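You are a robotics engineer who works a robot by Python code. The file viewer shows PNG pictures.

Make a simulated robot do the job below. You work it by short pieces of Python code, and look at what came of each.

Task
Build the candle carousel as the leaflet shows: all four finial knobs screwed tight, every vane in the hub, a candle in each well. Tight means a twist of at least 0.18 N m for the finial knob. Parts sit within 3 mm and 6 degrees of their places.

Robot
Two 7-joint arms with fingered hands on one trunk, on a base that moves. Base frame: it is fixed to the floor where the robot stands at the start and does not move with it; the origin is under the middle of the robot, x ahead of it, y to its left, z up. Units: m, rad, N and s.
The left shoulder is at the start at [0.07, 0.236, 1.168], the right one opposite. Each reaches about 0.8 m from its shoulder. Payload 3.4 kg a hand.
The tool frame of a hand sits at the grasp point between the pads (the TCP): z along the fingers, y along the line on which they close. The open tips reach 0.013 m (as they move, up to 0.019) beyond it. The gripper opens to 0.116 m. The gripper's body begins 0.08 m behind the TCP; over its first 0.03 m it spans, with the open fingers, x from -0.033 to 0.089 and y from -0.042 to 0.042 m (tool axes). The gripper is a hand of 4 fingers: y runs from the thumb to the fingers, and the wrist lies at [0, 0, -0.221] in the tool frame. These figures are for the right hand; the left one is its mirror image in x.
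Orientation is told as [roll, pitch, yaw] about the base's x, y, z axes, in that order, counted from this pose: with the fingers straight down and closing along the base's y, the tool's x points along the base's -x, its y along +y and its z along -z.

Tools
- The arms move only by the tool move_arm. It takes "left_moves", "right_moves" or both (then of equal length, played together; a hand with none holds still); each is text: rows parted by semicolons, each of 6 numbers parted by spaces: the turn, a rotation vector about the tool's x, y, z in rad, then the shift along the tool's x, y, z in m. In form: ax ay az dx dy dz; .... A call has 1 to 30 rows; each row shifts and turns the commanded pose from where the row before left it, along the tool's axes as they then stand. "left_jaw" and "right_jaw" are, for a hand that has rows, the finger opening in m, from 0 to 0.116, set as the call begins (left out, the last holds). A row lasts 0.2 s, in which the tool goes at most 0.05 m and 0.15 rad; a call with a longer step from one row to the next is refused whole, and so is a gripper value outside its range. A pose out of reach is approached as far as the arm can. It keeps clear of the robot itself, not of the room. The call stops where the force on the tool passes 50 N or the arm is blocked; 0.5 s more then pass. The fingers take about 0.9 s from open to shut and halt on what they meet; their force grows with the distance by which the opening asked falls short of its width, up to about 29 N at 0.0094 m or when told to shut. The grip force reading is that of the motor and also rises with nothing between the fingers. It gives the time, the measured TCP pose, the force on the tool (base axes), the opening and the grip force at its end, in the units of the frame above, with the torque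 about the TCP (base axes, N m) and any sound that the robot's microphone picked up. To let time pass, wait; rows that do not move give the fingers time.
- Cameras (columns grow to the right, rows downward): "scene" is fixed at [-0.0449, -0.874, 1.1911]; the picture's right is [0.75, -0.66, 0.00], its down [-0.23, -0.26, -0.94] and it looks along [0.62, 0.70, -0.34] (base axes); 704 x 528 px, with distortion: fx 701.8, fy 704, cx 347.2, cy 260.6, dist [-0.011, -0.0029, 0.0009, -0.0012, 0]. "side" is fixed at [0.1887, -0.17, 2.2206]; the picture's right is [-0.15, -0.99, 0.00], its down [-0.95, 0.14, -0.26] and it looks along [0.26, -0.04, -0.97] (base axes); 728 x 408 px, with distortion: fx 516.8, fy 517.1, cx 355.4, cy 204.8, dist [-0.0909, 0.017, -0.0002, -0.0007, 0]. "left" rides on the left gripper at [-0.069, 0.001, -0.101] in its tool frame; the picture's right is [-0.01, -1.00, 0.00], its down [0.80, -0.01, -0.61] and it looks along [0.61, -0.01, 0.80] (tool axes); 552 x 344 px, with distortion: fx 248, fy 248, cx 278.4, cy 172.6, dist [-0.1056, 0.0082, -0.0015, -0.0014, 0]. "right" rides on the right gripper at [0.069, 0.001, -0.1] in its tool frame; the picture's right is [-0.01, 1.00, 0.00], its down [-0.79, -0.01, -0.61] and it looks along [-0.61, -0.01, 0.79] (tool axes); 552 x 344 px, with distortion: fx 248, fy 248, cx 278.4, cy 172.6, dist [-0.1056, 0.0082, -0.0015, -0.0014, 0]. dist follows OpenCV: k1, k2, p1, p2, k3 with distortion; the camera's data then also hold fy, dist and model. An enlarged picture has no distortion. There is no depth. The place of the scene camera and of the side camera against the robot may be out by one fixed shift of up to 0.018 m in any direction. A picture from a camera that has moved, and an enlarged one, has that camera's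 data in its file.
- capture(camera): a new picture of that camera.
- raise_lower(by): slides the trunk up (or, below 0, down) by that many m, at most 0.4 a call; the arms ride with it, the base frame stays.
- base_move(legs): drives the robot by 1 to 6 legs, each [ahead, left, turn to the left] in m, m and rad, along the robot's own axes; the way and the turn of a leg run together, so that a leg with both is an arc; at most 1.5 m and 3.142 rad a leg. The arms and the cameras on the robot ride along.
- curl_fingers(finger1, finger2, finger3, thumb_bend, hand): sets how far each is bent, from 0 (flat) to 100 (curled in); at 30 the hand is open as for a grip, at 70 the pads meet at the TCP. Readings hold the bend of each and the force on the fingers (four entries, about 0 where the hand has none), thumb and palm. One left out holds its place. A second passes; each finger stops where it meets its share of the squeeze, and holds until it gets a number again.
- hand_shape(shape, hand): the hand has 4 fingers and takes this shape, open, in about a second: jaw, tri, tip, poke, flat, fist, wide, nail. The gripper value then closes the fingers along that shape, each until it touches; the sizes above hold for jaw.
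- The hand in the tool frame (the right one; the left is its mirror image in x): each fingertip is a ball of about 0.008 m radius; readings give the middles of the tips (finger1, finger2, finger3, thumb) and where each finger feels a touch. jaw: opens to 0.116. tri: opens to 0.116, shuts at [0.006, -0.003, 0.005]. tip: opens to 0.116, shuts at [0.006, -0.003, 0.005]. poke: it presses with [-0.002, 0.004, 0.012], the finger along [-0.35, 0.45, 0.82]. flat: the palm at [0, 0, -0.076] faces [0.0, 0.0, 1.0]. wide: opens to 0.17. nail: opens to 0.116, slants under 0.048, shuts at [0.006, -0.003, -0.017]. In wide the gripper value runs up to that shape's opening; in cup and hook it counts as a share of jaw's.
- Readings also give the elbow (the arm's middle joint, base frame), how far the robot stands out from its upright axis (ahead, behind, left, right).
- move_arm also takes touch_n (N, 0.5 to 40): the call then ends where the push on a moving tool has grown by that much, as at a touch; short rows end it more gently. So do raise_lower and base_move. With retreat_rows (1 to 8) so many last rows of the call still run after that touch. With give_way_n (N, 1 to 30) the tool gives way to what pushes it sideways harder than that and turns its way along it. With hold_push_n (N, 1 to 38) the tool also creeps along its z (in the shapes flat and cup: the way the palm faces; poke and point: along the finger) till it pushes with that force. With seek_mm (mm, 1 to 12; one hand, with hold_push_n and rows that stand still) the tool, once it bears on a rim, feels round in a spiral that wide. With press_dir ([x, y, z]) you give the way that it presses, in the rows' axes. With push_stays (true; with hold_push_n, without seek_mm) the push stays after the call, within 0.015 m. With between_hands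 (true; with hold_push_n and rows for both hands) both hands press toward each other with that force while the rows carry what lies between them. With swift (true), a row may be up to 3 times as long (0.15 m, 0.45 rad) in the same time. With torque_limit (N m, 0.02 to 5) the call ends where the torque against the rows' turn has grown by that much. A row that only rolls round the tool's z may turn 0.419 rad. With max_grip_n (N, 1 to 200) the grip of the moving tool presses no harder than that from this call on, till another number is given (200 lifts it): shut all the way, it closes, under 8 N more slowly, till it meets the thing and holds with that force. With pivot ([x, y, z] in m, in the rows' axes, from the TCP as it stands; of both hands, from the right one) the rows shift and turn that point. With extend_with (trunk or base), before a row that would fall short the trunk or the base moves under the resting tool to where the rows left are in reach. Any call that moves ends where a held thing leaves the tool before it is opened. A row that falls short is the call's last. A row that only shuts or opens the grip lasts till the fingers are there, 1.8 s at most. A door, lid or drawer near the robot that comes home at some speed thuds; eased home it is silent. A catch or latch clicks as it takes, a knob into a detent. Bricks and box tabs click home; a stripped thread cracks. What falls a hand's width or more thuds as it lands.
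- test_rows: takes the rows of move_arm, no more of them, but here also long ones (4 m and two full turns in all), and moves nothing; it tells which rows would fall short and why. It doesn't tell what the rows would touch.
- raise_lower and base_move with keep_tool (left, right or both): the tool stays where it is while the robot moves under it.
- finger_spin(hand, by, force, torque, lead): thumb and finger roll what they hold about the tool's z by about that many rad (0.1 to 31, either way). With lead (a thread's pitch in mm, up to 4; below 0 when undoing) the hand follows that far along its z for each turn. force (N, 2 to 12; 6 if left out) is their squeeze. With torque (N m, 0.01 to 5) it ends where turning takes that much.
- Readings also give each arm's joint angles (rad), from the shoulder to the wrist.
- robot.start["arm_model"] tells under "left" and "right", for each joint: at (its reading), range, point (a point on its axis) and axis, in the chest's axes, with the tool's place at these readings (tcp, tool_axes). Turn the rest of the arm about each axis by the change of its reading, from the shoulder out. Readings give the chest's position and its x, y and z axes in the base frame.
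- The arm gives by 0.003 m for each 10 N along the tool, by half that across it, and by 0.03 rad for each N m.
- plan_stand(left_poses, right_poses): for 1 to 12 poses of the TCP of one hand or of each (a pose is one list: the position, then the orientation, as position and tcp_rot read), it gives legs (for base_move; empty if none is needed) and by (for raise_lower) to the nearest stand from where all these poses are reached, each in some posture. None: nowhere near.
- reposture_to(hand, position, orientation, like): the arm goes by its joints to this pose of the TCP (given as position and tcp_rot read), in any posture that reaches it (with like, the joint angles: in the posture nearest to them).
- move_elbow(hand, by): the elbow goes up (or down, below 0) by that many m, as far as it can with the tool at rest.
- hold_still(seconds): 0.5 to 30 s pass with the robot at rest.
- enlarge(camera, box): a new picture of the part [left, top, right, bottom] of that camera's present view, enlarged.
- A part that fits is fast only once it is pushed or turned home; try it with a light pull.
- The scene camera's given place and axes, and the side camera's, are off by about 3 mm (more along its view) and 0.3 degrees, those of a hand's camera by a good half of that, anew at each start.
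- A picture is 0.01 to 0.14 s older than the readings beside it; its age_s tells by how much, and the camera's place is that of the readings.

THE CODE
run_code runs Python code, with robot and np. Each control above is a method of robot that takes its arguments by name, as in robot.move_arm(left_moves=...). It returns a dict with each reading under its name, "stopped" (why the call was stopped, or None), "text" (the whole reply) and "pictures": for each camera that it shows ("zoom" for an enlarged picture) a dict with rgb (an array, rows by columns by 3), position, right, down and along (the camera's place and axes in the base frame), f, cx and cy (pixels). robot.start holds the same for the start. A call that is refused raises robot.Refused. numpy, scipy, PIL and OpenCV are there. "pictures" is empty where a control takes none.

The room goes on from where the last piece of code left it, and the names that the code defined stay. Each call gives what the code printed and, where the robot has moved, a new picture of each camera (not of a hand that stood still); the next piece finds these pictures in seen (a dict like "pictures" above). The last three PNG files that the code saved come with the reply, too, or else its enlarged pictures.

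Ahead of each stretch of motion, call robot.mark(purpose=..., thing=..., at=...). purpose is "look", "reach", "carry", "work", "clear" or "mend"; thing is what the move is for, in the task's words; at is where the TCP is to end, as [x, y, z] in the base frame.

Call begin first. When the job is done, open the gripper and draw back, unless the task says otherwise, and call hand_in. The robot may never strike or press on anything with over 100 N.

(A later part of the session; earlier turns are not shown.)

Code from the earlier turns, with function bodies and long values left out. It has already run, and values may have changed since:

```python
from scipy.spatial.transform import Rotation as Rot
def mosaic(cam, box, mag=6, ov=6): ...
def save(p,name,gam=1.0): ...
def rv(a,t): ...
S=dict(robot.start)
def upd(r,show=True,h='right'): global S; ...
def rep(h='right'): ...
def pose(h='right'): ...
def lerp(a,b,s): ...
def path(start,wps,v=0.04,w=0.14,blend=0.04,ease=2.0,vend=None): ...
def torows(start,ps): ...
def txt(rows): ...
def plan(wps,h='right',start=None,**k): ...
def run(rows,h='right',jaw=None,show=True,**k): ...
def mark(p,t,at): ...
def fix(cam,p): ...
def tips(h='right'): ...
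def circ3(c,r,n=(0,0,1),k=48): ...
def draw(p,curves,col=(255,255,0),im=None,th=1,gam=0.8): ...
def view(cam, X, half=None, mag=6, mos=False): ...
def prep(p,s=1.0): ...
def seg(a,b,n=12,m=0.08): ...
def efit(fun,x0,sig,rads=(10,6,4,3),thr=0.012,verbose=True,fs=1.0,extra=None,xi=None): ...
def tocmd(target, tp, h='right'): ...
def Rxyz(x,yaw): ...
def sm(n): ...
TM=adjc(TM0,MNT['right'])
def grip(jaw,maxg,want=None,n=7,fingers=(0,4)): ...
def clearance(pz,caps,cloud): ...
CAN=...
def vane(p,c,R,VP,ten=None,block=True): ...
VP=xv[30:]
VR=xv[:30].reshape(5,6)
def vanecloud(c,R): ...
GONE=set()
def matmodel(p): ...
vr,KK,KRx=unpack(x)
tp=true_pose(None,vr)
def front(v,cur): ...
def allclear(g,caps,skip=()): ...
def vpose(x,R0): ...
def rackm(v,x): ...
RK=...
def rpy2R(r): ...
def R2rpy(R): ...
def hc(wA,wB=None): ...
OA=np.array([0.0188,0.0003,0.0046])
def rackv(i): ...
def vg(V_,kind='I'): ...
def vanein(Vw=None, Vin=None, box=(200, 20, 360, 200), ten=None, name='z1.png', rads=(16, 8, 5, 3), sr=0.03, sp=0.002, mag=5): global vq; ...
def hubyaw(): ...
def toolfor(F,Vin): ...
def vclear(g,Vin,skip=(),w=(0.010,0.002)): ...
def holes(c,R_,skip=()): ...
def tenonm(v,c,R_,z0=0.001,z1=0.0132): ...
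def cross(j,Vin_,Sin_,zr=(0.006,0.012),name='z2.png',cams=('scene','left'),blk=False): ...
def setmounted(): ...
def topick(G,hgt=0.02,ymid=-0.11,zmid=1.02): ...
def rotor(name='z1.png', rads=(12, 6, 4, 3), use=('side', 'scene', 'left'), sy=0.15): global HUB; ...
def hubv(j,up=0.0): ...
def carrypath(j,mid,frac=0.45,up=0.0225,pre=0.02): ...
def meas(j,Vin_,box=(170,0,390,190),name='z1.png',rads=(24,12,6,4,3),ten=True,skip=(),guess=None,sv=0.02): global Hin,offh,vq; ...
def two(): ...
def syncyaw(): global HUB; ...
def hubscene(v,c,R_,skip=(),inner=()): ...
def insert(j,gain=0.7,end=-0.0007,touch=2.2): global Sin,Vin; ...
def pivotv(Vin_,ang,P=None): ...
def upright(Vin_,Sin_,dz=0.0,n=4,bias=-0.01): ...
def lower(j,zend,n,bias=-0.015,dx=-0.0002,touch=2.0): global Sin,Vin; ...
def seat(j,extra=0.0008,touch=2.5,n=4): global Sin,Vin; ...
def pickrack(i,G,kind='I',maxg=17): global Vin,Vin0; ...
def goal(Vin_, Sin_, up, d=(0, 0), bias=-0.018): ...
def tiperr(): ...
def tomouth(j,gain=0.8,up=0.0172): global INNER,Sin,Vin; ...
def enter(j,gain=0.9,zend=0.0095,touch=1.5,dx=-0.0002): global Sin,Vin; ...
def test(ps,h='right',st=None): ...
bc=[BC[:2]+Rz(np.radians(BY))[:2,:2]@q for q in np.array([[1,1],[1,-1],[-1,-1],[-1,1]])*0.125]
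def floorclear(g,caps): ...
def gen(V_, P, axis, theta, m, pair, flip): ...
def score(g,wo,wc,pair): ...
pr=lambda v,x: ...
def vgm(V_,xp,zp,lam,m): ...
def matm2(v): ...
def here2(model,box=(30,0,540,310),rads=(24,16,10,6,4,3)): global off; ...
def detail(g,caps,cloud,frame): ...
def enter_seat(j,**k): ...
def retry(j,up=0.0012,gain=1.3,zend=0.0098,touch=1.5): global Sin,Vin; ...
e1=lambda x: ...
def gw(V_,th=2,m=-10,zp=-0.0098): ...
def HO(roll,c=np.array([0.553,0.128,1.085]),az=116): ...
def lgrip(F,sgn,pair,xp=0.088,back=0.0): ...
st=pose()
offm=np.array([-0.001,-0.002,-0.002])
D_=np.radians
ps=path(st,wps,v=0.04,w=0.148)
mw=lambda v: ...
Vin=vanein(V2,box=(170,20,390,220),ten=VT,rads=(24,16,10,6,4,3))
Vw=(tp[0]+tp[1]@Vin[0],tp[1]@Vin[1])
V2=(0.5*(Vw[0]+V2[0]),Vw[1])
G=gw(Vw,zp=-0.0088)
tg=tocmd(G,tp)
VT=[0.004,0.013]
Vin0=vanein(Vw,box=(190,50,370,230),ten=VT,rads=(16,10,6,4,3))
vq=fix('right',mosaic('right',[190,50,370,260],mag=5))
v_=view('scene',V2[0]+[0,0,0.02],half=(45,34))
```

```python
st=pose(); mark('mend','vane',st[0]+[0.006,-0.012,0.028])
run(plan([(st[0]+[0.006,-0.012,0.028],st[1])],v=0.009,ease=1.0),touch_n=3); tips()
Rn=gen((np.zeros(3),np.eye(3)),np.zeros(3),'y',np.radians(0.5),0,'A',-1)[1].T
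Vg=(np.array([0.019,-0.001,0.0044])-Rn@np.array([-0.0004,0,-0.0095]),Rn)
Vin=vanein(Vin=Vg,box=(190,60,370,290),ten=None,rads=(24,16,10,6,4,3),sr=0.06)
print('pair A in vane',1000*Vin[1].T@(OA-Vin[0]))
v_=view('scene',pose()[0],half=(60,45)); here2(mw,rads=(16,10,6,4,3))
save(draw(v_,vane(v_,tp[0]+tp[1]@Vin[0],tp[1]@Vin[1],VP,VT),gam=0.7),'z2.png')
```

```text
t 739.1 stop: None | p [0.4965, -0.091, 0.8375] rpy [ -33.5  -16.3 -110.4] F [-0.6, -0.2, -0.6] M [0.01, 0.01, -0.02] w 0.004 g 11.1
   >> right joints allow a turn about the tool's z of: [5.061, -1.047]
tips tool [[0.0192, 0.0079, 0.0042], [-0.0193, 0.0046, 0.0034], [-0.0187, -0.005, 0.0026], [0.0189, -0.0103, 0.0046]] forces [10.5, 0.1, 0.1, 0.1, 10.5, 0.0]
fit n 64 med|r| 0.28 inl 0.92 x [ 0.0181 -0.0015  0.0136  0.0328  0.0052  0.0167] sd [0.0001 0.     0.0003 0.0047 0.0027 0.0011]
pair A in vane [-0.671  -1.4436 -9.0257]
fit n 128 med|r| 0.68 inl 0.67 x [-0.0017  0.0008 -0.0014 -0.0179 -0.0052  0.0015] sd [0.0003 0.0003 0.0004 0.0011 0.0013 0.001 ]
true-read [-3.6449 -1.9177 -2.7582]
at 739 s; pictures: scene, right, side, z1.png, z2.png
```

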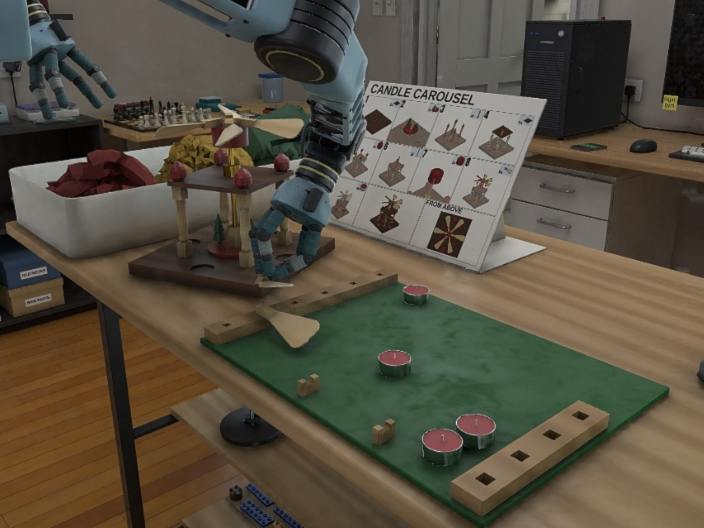

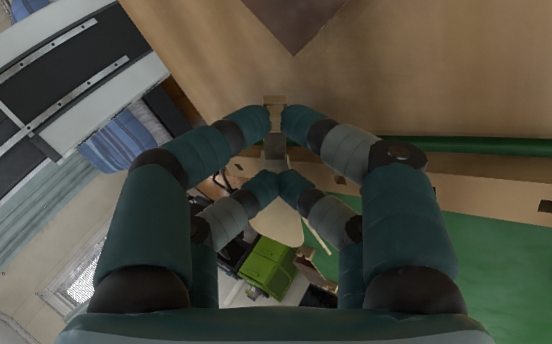

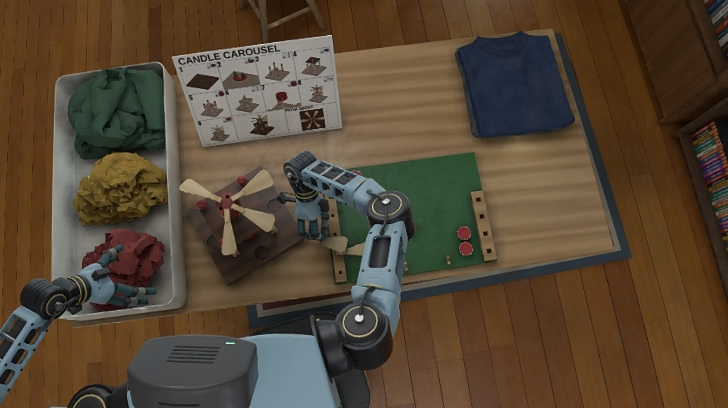

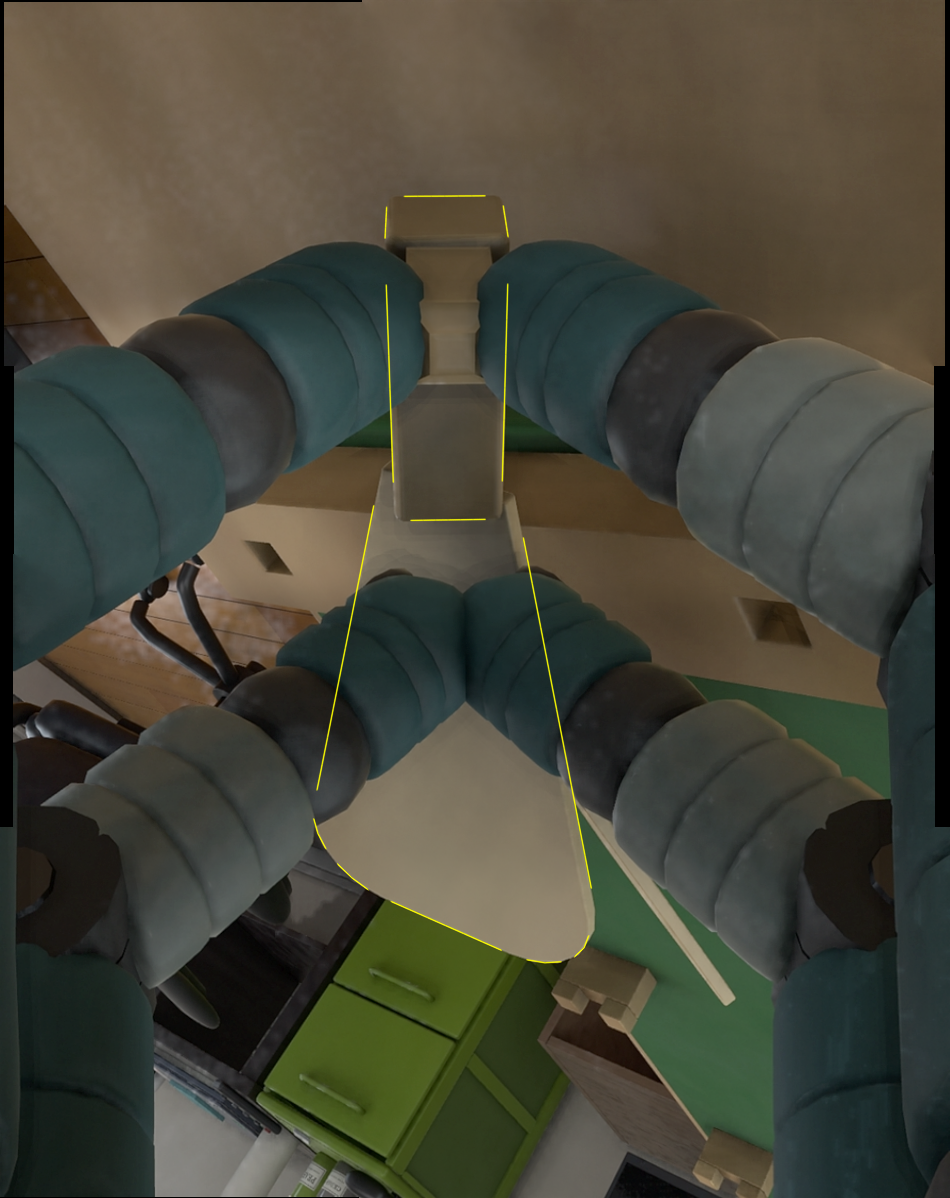

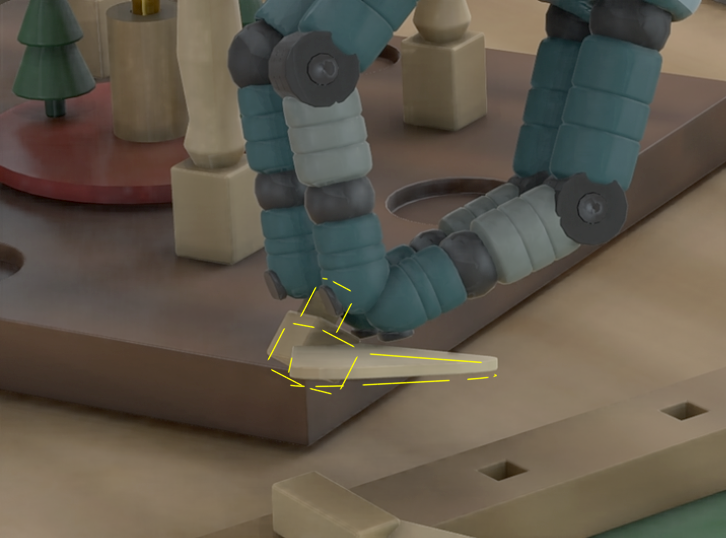

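```python
GONE.add('w2')
def matm(v): return front(v,matmodel(v)+rackm(v,RK))
def hcl(wA,wB=None): return [(a*[-1,1,1],b*[-1,1,1],r) for a,b,r in hc(wA,wB)]
def capcloud(g,caps,n=6): return [(g[0]+np.linspace(a,b,n)@g[1].T,r) for a,b,r in caps]
def handhand(gl,cl,gr,cr): return min(clearance(gl,cl,P)-r for P,r in capcloud(gr,cr))
HC=np.array([0.553,0.128,1.082])
F1=HO(180,HC); T1=toolfor(F1,Vin); st=pose(); stl=pose('left')
print(np.round(T1[0],3),np.round(np.degrees(R2rpy(T1[1]))))
wps=[(st[0]+[0.012,-0.04,0.06],rpy2R([D_(-28),D_(-12),D_(245)]),0.04),(np.array([0.525,-0.125,1.07]),rpy2R([D_(-10),D_(-5),D_(195)]),0.07),(np.array([0.545,0.03,1.125]),rpy2R([0,0,D_(135)]),0.05),(T1[0]+[0.004,-0.012,0.006],T1[1],0.015),T1]
ps=path(st,wps,v=0.036,w=0.13); n=len(ps)
L0=lgrip(F1,1,'A',back=0.05)
pl=[lerp(stl,L0,s) for s in np.r_[np.zeros(n-15),sm(15)]]
for g,l in zip(ps,pl):
    vc=vanecloud(g[0]+g[1]@Vin[0],g[1]@Vin[1])
    print(np.round(g[0],3),vclear(g,Vin),'| L',np.round(l[0],3),allclear(l,hcl(0.06))[0],'vane',round(1000*clearance(l,hcl(0.06),vc)),'hands',round(1000*handhand(l,hcl(0.06),g,hc(0.004))))
print(n,test(ps)[:100],test(pl,'left')[:100])
```

```text
[0.544 0.144 1.096] [  2.   0. 117.]
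[ 0.498 -0.097  0.847] ([('m5', 26.6), ('rack', 32.6)], [('base', 28.4), ('v1', 31.4)]) | L [0.419 0.337 1.04 ] ('m3', 171.9) vane 431 hands 372
[ 0.502 -0.11   0.867] ([('rack', 47.2), ('m5', 48.8)], [('rack', 42.8), ('v1', 47.5)]) | L [0.419 0.337 1.04 ] ('m3', 171.9) vane 434 hands 379
[ 0.508 -0.125  0.898] ([('m5', 43.1), ('rack', 72.9)], [('rack', 69.0), ('v1', 76.4)]) | L [0.419 0.337 1.04 ] ('m3', 171.9) vane 436 hands 391
[ 0.511 -0.13   0.929] ([('m5', 46.8), ('m4', 86.7)], [('rack', 97.8), ('v1', 103.9)]) | L [0.419 0.337 1.04 ] ('m3', 171.9) vane 433 hands 396
[ 0.514 -0.129  0.954] ([('m5', 59.3), ('m4', 80.1)], [('deck', 114.4), ('knobs', 119.4)]) | L [0.419 0.337 1.04 ] ('m3', 171.9) vane 428 hands 392
[ 0.516 -0.128  0.979] ([('m4', 72.6), ('m5', 78.3)], [('m4', 117.3), ('deck', 117.8)]) | L [0.419 0.337 1.04 ] ('m3', 171.9) vane 424 hands 390
[ 0.519 -0.127  1.003] ([('m4', 72.1), ('m5', 101.3)], [('m4', 109.9), ('m5', 121.3)]) | L [0.419 0.337 1.04 ] ('m3', 171.9) vane 421 hands 389
[ 0.521 -0.124  1.026] ([('m4', 76.0), ('m5', 104.9)], [('m4', 103.2), ('m5', 115.3)]) | L [0.419 0.336 1.041] ('m3', 171.2) vane 418 hands 387
[ 0.523 -0.117  1.045] ([('m4', 80.2), ('m5', 104.7)], [('m4', 97.6), ('m5', 109.9)]) | L [0.421 0.333 1.042] ('m3', 169.0) vane 405 hands 381
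[ 0.526 -0.107  1.061] ([('m4', 83.3), ('m5', 102.3)], [('m4', 91.2), ('m5', 105.1)]) | L [0.424 0.328 1.044] ('m3', 165.4) vane 382 hands 368
[ 0.528 -0.094  1.074] ([('m4', 83.0), ('m5', 99.1)], [('m4', 80.9), ('m5', 100.2)]) | L [0.428 0.322 1.048] ('m3', 160.7) vane 356 hands 351
[ 0.531 -0.079  1.084] ([('m4', 75.5), ('m5', 95.6)], [('m4', 67.3), ('m5', 95.2)]) | L [0.433 0.315 1.052] ('m3', 154.9) vane 326 hands 330
[ 0.533 -0.061  1.092] ([('m4', 67.5), ('m5', 92.3)], [('m4', 55.1), ('m5', 89.4)]) | L [0.438 0.306 1.056] ('m3', 148.4) vane 294 hands 308
[ 0.536 -0.043  1.099] ([('m4', 63.3), ('m5', 90.8)], [('m4', 49.7), ('m5', 85.5)]) | L [0.444 0.297 1.061] ('m3', 141.4) vane 261 hands 284
[ 0.538 -0.024  1.106] ([('m4', 64.8), ('m5', 91.6)], [('m4', 52.3), ('m3', 82.8)]) | L [0.45  0.288 1.065] ('m3', 134.1) vane 229 hands 255
[ 0.54  -0.005  1.112] ([('m4', 69.4), ('m5', 92.2)], [('m4', 59.7), ('m3', 70.8)]) | L [0.456 0.279 1.07 ] ('m3', 126.9) vane 198 hands 229
[0.543 0.017 1.117] ([('m4', 75.6), ('m5', 91.0)], [('m3', 64.4), ('m4', 64.5)]) | L [0.461 0.271 1.074] ('m3', 120.2) vane 167 hands 202
[0.545 0.043 1.118] ([('m4', 79.9), ('m5', 84.4)], [('m3', 65.2), ('m4', 67.8)]) | L [0.466 0.263 1.078] ('m3', 114.3) vane 136 hands 174
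[0.546 0.076 1.114] ([('m3', 77.2), ('m5', 77.3)], [('m3', 63.5), ('m4', 65.3)]) | L [0.47  0.257 1.081] ('m3', 109.6) vane 99 hands 141
[0.547 0.111 1.106] ([('m5', 69.4), ('m4', 69.7)], [('m4', 57.4), ('m3', 57.4)]) | L [0.473 0.253 1.084] ('m3', 106.1) vane 68 hands 104
[0.547 0.133 1.1  ] ([('m1', 62.9), ('m3', 63.8)], [('m3', 51.6), ('m1', 51.6)]) | L [0.475 0.25  1.085] ('m3', 104.1) vane 47 hands 82
[0.544 0.144 1.096] ([('m1', 58.6), ('m3', 59.5)], [('m3', 47.9), ('m1', 48.2)]) | L [0.476 0.249 1.086] ('m3', 103.4) vane 41 hands 70
22 every row is in reach
right fingertips at the last pose, as now bent (base frame): [[0.544, 0.124, 1 every row is in reach
left fingertips at the last pose, as now bent (base frame): [[0.464, 0.236, 1.
at 739 s; pictures: scene, side
```

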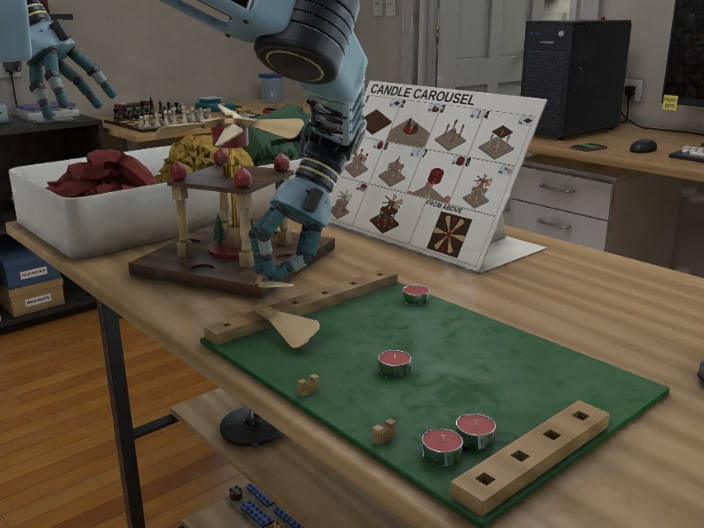

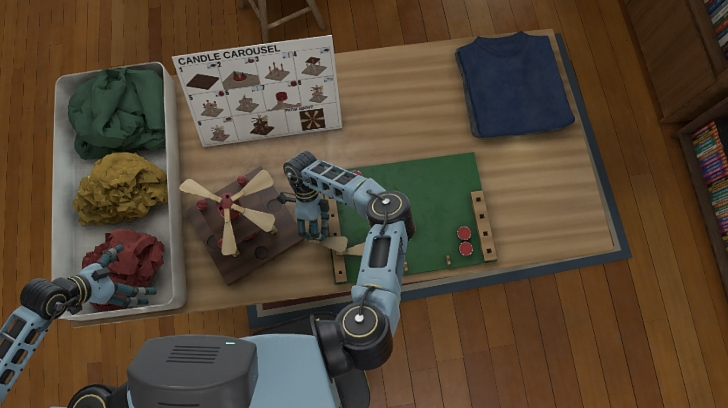

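```python
pl=[lerp(stl,L0,s) for s in np.r_[np.zeros(n-18),sm(18)]]
mark('mend','vane',T1[0])
r=upd(robot.move_arm(right_moves=txt(torows(st,ps)),left_moves=txt(torows(stl,pl)),left_jaw=0.03)); rep('left'); tips(); tips('left')
Vin1=vanein(Vin=Vin,box=(190,60,370,290),ten=None,rads=(16,10,6,4,3),sr=0.04,sp=0.001)
print('change',1000*(Vin1[0]-Vin[0]),np.degrees(Rot.from_matrix(Vin[1].T@Vin1[1]).as_rotvec())); Vin=Vin1
def toolcam(v,h):
    p,R_=pose(h); o=dict(v); o['position']=R_.T@(v['position']-p)
    for a in('right','down','along'): o[a]=R_.T@v[a]
    return o
ql=toolcam(fix('left',mosaic('left',[150,20,410,260],mag=4)),'left'); ql['blur']=1.5; prep(ql,1.5)
TML={k:ql[k] for k in('position','right','down','along')}; print(TML)
pr_,Rr=pose(); pl_,Rl=pose('left'); Vl=(Rl.T@(pr_+Rr@Vin[0]-pl_),Rl.T@Rr@Vin[1])
tc=[circ3(np.array(t),0.008,(np.array(t)-ql['position'])/np.linalg.norm(np.array(t)-ql['position']),k=24) for t in S['left_fingertips']]
save(draw(ql,vane(ql,*Vl,VP,None)+tc,gam=0.7),'z2.png')
```

```text
t 744.9 stop: None | p [0.5426, 0.1437, 1.0962] rpy [  1.8   0.4 117.1] F [0.0, -0.5, -0.5] M [-0.01, -0.01, 0.02] w 0.0039 g 11.0
   >> left joints allow a turn about the tool's z of: [1.047, -5.061] / right joints allow a turn about the tool's z of: [2.094, -3.84]
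t 744.9 stop: None | p [0.4764, 0.2487, 1.0869] rpy [-90.1  29.7  26.1] F [-0.3, -0.5, 0.6] M [0.02, 0.01, 0.0] w 0.0297 g 0.0
   >> left joints allow a turn about the tool's z of: [1.047, -5.061] / right joints allow a turn about the tool's z of: [2.094, -3.84]
tips tool [[0.0192, 0.0079, 0.0042], [-0.0193, 0.0046, 0.0034], [-0.0187, -0.005, 0.0026], [0.0189, -0.0103, 0.0046]] forces [10.4, 0.0, 0.0, 0.0, 10.4, 0.1]
tips tool [[-0.019, 0.0233, 0.0043], [0.0186, 0.023, 0.0057], [0.0187, -0.0234, 0.005], [-0.0188, -0.0229, 0.0044]] forces [0.0, 0.0, 0.0, 0.0, 0.0, 0.0]
fit n 47 med|r| 0.25 inl 0.91 x [ 0.0189 -0.0012  0.014  -0.0066  0.0022 -0.0055] sd [0.0001 0.0001 0.0003 0.0078 0.0032 0.0013]
change [0.7959 0.2948 0.4165] [ 0.3753 -0.1246 -0.3202]
{'position': array([-0.0674,  0.0011, -0.1   ]), 'right': array([-0.0111, -0.9999, -0.0035]), 'down': array([ 0.7942, -0.0067, -0.6076]), 'along': array([ 0.6075, -0.0095,  0.7942])}
at 745 s; pictures: scene, right, left, side, z1.png, z2.png
```

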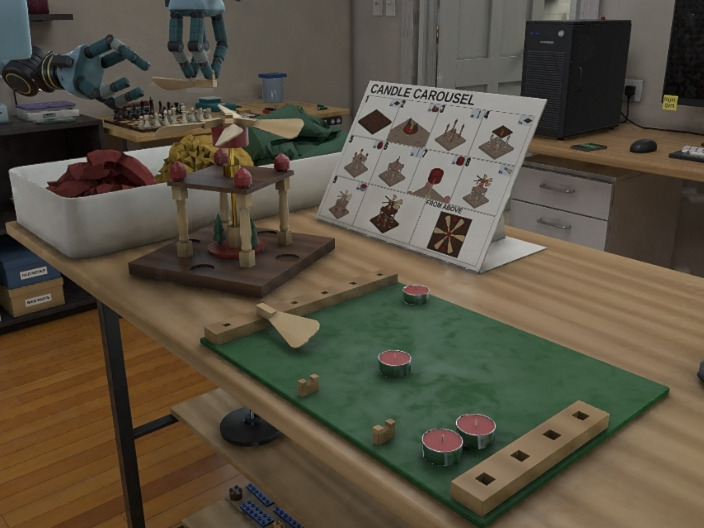

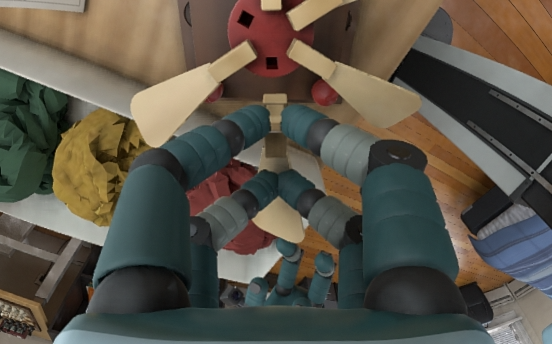

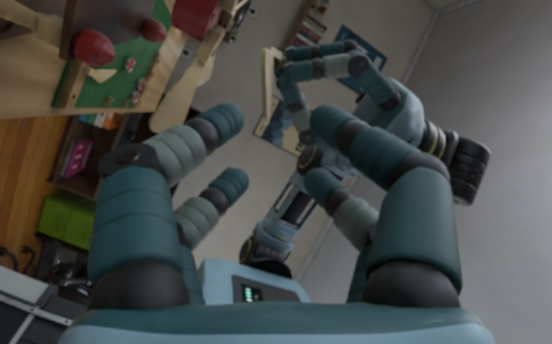

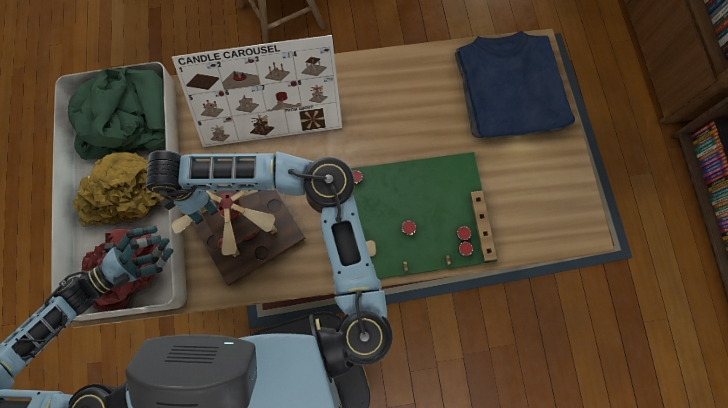

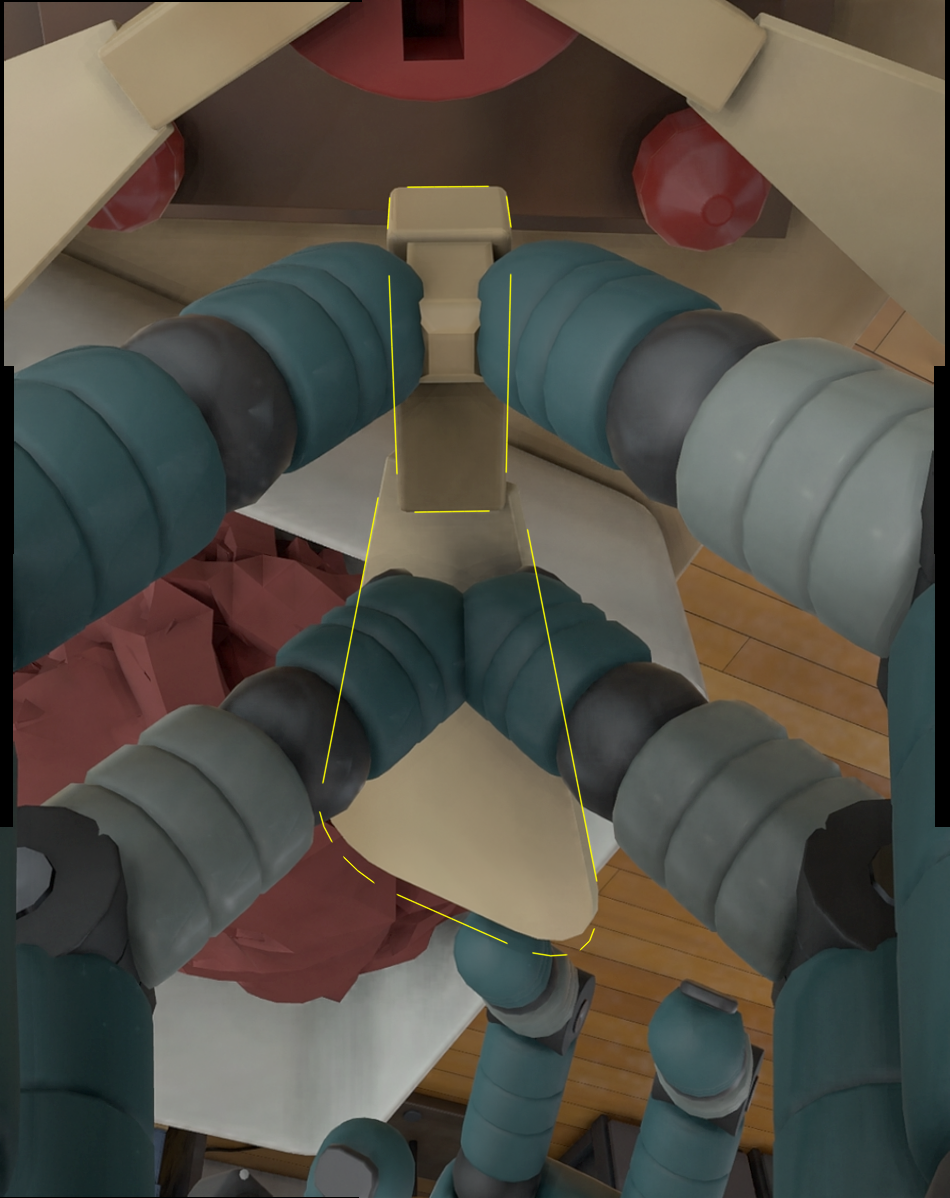

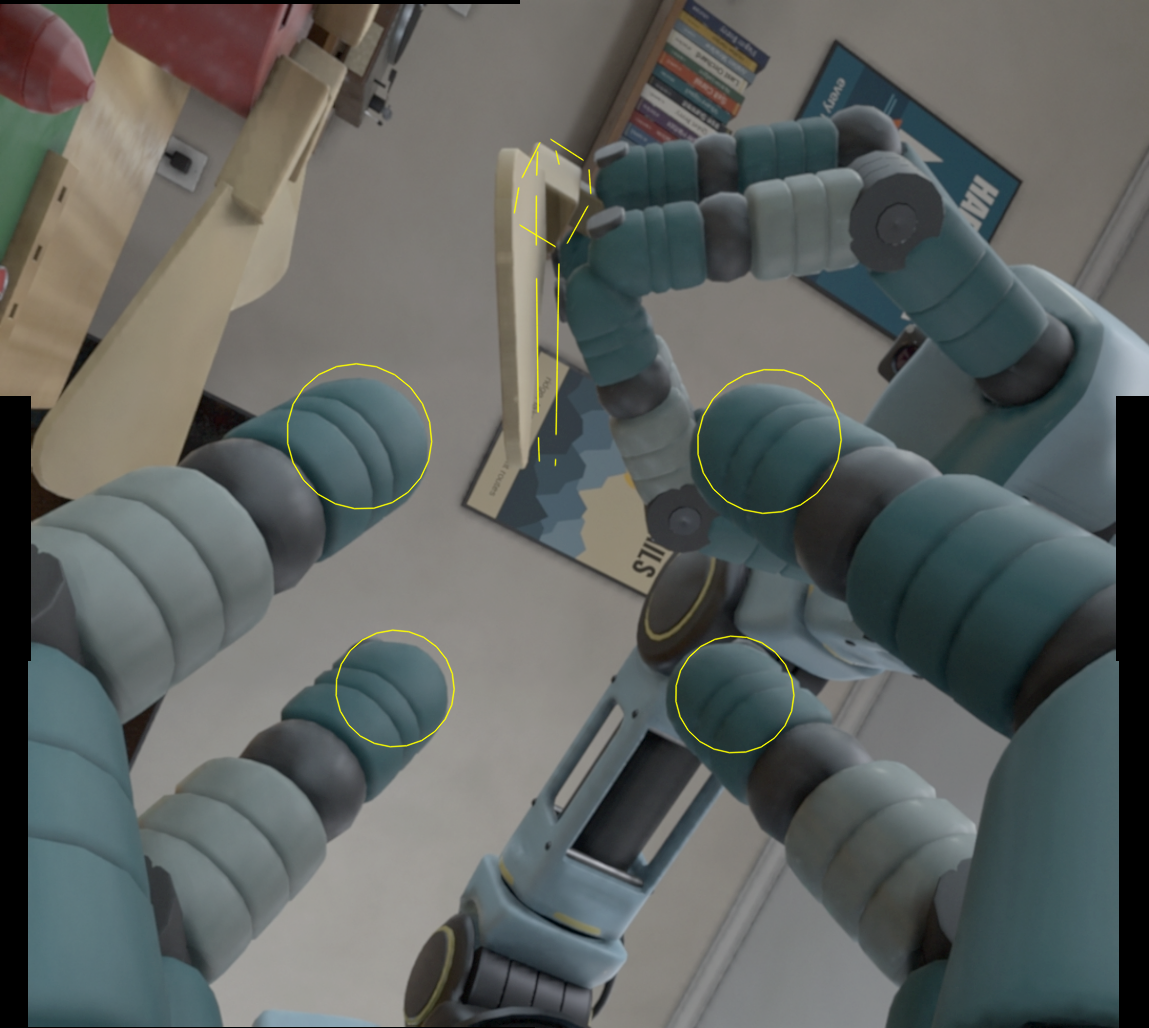

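```python
def pivotv(Vin_,ang,P=None):
    P=np.array([0.019,0.0,0.004]) if P is None else P
    dR=Vin_[1]@rv([0,1,0],ang)@Vin_[1].T; return (P+dR@(Vin_[0]-P),dR@Vin_[1])
Vin1=vanein(Vin=pivotv(Vin,np.radians(-3)),box=(190,60,370,290),ten=None,rads=(16,10,6,4,3),sr=0.04,sp=0.001)
print('change',1000*(Vin1[0]-Vin[0]),np.degrees(Rot.from_matrix(Vin[1].T@Vin1[1]).as_rotvec()),'A in vane',1000*Vin1[1].T@(OA-Vin1[0])); Vin=Vin1
Vl0=(Rl.T@(pr_+Rr@Vin[0]-pl_),Rl.T@Rr@Vin[1])
# left mount against its own fingertips
def tipsil(v,T):
    cur=[]
    for t in T:
        d=(t-v['position']); d/=np.linalg.norm(d); a=np.array([0,-np.sign(t[1]),0.9]); a-=d*(a@d); a/=np.linalg.norm(a); b=np.cross(d,a)
        cur.append(np.array([t+0.0079*(np.cos(s)*a+np.sin(s)*b) for s in np.linspace(-1.2,1.2,14)]))
    return cur
TL=np.array(S['left_fingertips'])
xm=efit(lambda x:[(dict(ql,position=ql['position']+x),tipsil(ql,TL))],[0,0,0],[0.002]*3,rads=(20,12,6,4))
ql['position']=ql['position']+xm; TML['position']=ql['position'].copy()
xv=efit(lambda x:[(ql,vane(ql,*vpose(x,Vl0[1]),VP,None))],np.r_[Vl0[0],0,0,0],[0.002]*3+[0.01]*3,rads=(24,16,10,6,4)); Vl=vpose(xv,Vl0[1])
print('vs kinematics',1000*(Vl[0]-Vl0[0])); Pb=Vl[0]+Vl[1]@[0.088,0,VP[9]]; print('blade point in left tool',1000*Pb,'kin',1000*(Vl0[0]+Vl0[1]@[0.088,0,VP[9]]))
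save(draw(ql,vane(ql,*Vl,VP,None)+tipsil(ql,TL),gam=0.7),'z2.png')
```

```text
fit n 61 med|r| 0.22 inl 0.89 x [ 0.0189 -0.0012  0.013  -0.0083 -0.0143 -0.0001] sd [0.0001 0.     0.0003 0.0049 0.0025 0.0012]
change [-0.027  -0.0297 -0.9933] [ 0.4866 -2.1836  0.0064] A in vane [-0.2327 -1.3367 -8.4163]
fit n 51 med|r| 1.02 inl 0.63 x [-0.0023 -0.0007 -0.0019] sd [0.0002 0.0001 0.0003]
fit n 51 med|r| 0.64 inl 0.67 x [-0.0153 -0.0021  0.1446 -0.0173  0.0104  0.0001] sd [0.0004 0.0001 0.0017 0.0017 0.0072 0.0047]
vs kinematics [-1.001   1.7056  2.1994]
blade point in left tool [-20.4122   4.8676  56.8224] kin [-18.4994   4.6779  54.7091]
at 745 s; pictures: z1.png, z2.png
```

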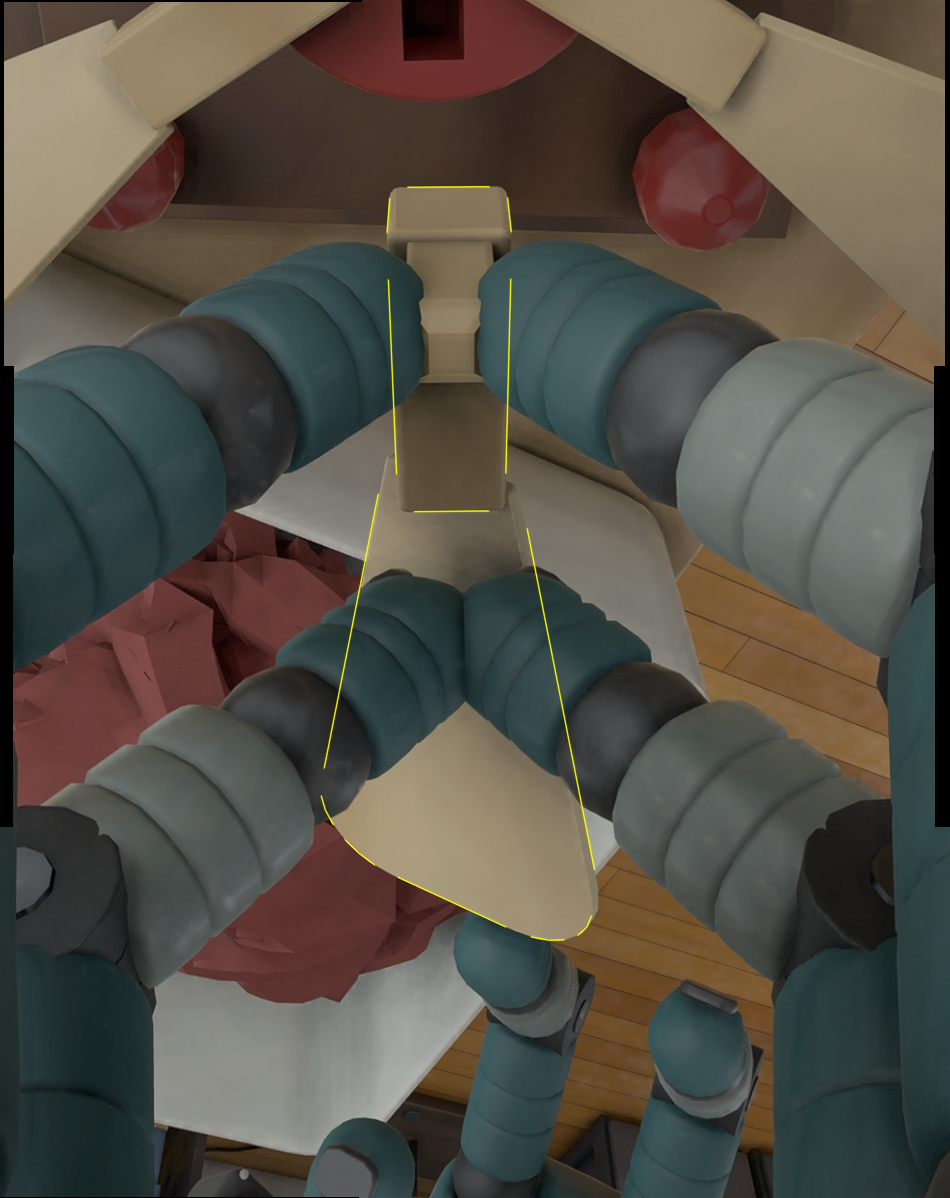

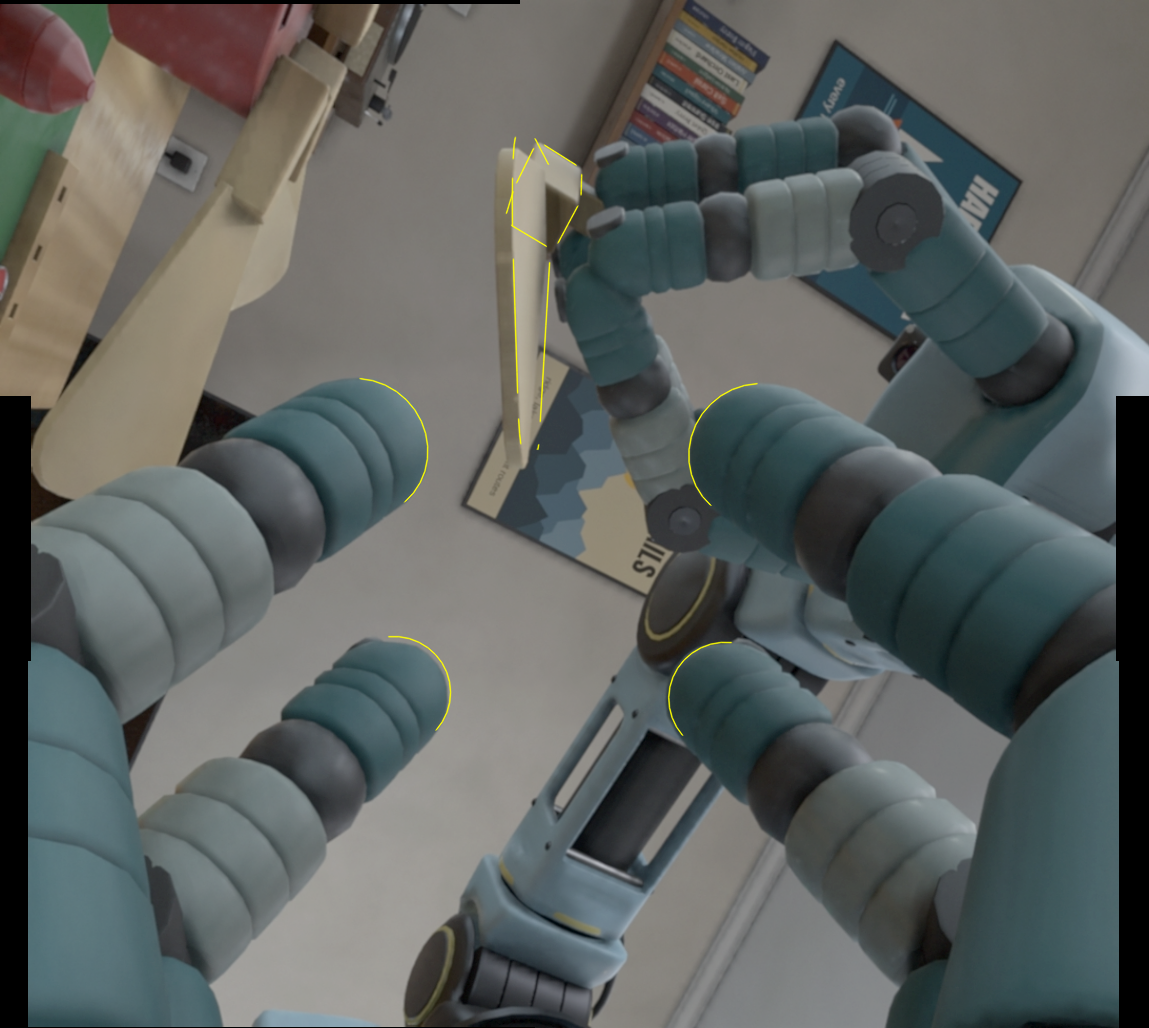

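```python
Vl=(Vl0[0]+[-0.0012,0.0022,0.001],Vl0[1]); Fw=(pl_+Rl@Vl[0],Rl@Vl[1])
L1=lgrip(Fw,1,'A'); stl=pose('left')
pl=path(stl,[(lgrip(Fw,1,'A',back=0.03)[0],L1[1],0.01),L1],v=0.014,w=0.03,ease=1.0)
print(len(pl),test(pl,'left')[:60],'hands',round(1000*handhand(L1,hcl(0.03),pose(),hc(0.004))))
mark('mend','vane',L1[0])
run(torows(stl,pl),h='left',jaw=0.016,touch_n=3); tips('left'); tips()
def leftlook(name='z1.png',Vl_=None):
    global ql
    ql=fix('left',mosaic('left',[190,20,370,220],mag=5)); ql.update(TML); ql['blur']=1.5; prep(ql,1.5)
    save(draw(ql,tipsil(ql,np.array(S['left_fingertips']))+(vane(ql,*Vl_,VP,None) if Vl_ else []),gam=0.7),name)
leftlook()
v_=view('scene',HC+[-0.03,0.05,0],half=(70,50),mag=5); save(v_['rgb'],'z2.png',gam=0.7)
```

```text
5 every row is in reach
left fingertips at the last pose, as n hands 32
t 747.5 stop: None | p [0.4944, 0.2023, 1.0797] rpy [-93.   30.4  24.6] F [-0.5, -0.4, 0.0] M [0.02, 0.03, -0.04] w 0.0152 g 0.1
   >> left joints allow a turn about the tool's z of: [0.873, -5.411]
tips tool [[-0.0195, 0.0159, 0.0045], [0.0186, 0.0165, 0.0045], [0.0182, -0.0159, 0.0055], [-0.0187, -0.0158, 0.0048]] forces [0.1, 0.0, 0.0, 0.0, 0.1, 0.0]
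tips tool [[0.0192, 0.0079, 0.0042], [-0.0193, 0.0046, 0.0034], [-0.0187, -0.005, 0.0026], [0.0189, -0.0103, 0.0046]] forces [10.4, 0.0, 0.1, 0.1, 10.4, 0.1]
at 748 s; pictures: scene, left, side, z1.png, z2.png
```

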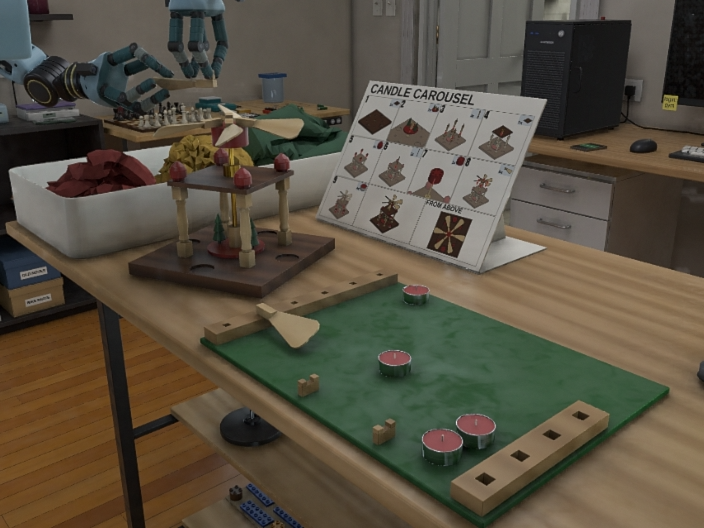

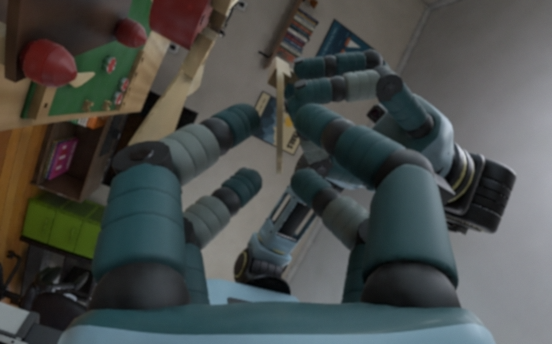

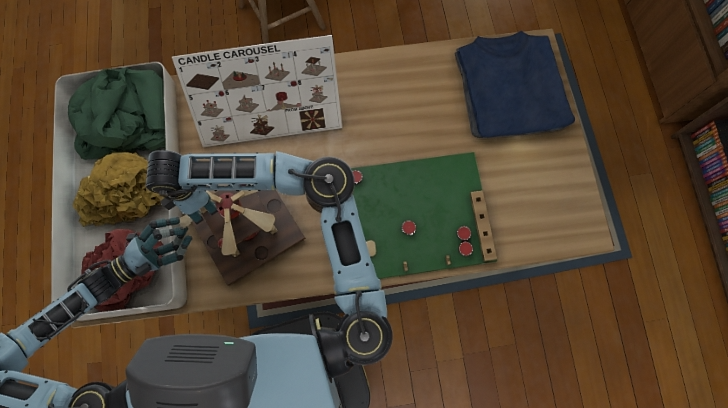

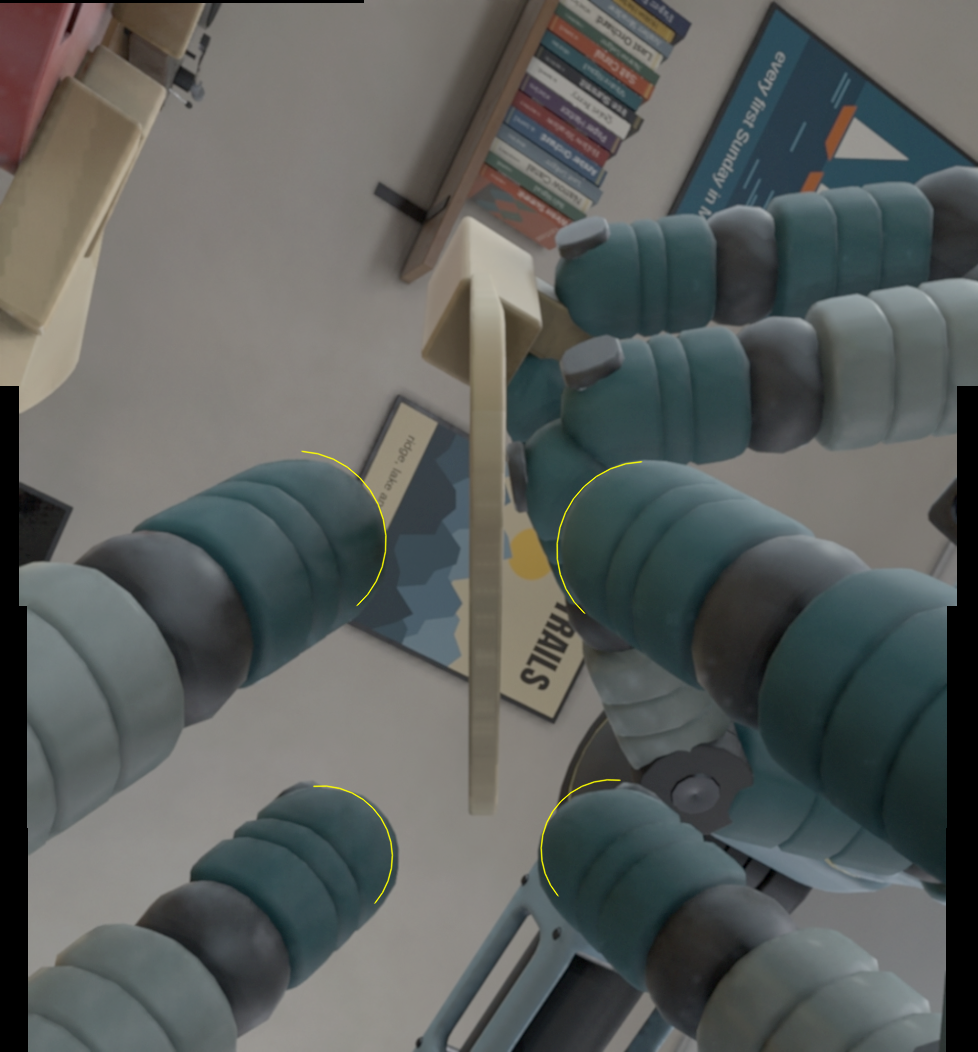

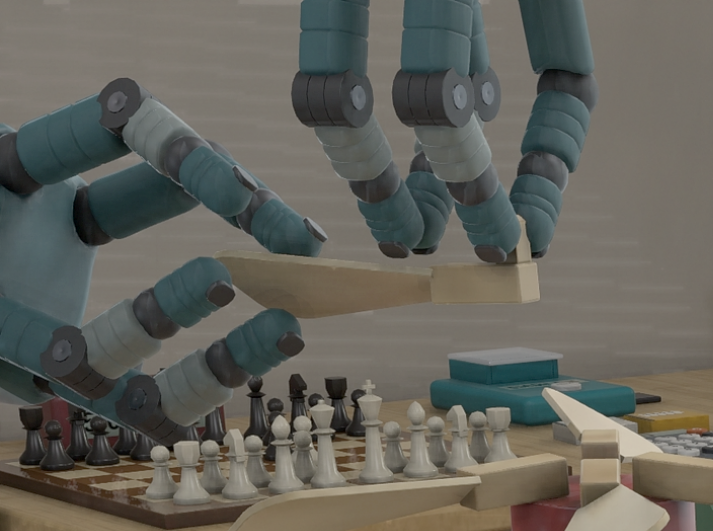

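```python
run([np.zeros(6)]*6,h='left',jaw=0.0,max_grip_n=12)
for _ in range(4):
    if min(S['left_finger forces'][i] for i in(0,4))>6: break
    upd(robot.hold_still(seconds=0.5),False)
tips('left'); tips(); print(S.get('left_touch'),S['left_wrist_force'],S['right_wrist_force'])
leftlook()
Vin1=vanein(Vin=Vin,box=(190,60,370,290),ten=None,rads=(16,10,6,4,3),sr=0.04,sp=0.001,name='z2.png')
print('change',1000*(Vin1[0]-Vin[0]),np.degrees(Rot.from_matrix(Vin[1].T@Vin1[1]).as_rotvec())); Vin=Vin1
```

```text
t 749.3 stop: None | p [0.4946, 0.2019, 1.08] rpy [-93.   30.4  24.6] F [0.5, -0.5, 0.2] M [-0.01, -0.01, -0.05] w 0.0001 g 12.0
   >> left joints allow a turn about the tool's z of: [0.873, -5.411]
tips tool [[-0.0189, 0.007, 0.004], [0.019, 0.0053, 0.0039], [0.0192, -0.004, 0.0026], [-0.019, -0.0047, 0.0037]] forces [11.5, 0.1, 0.0, 0.0, 11.6, 0.0]
tips tool [[0.0192, 0.0079, 0.0042], [-0.0193, 0.0046, 0.0034], [-0.0187, -0.005, 0.0026], [0.0189, -0.0103, 0.0046]] forces [10.4, 0.1, 0.0, 0.0, 10.5, 0.1]
[[-0.0193, 0.0024, 0.0041], None, None, [-0.0189, -0.0003, 0.0038]] [0.5, -0.5, 0.2] [-0.8, 1.1, -1.3]
fit n 59 med|r| 0.25 inl 0.93 x [ 0.0189 -0.0012  0.013  -0.0002  0.0214 -0.0069] sd [0.0001 0.     0.0003 0.0049 0.0026 0.0011]
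change [0.0566 0.0237 0.042 ] [-0.0172 -1.2173 -0.4156]
at 749 s; pictures: scene, left, side, z1.png, z2.png
```

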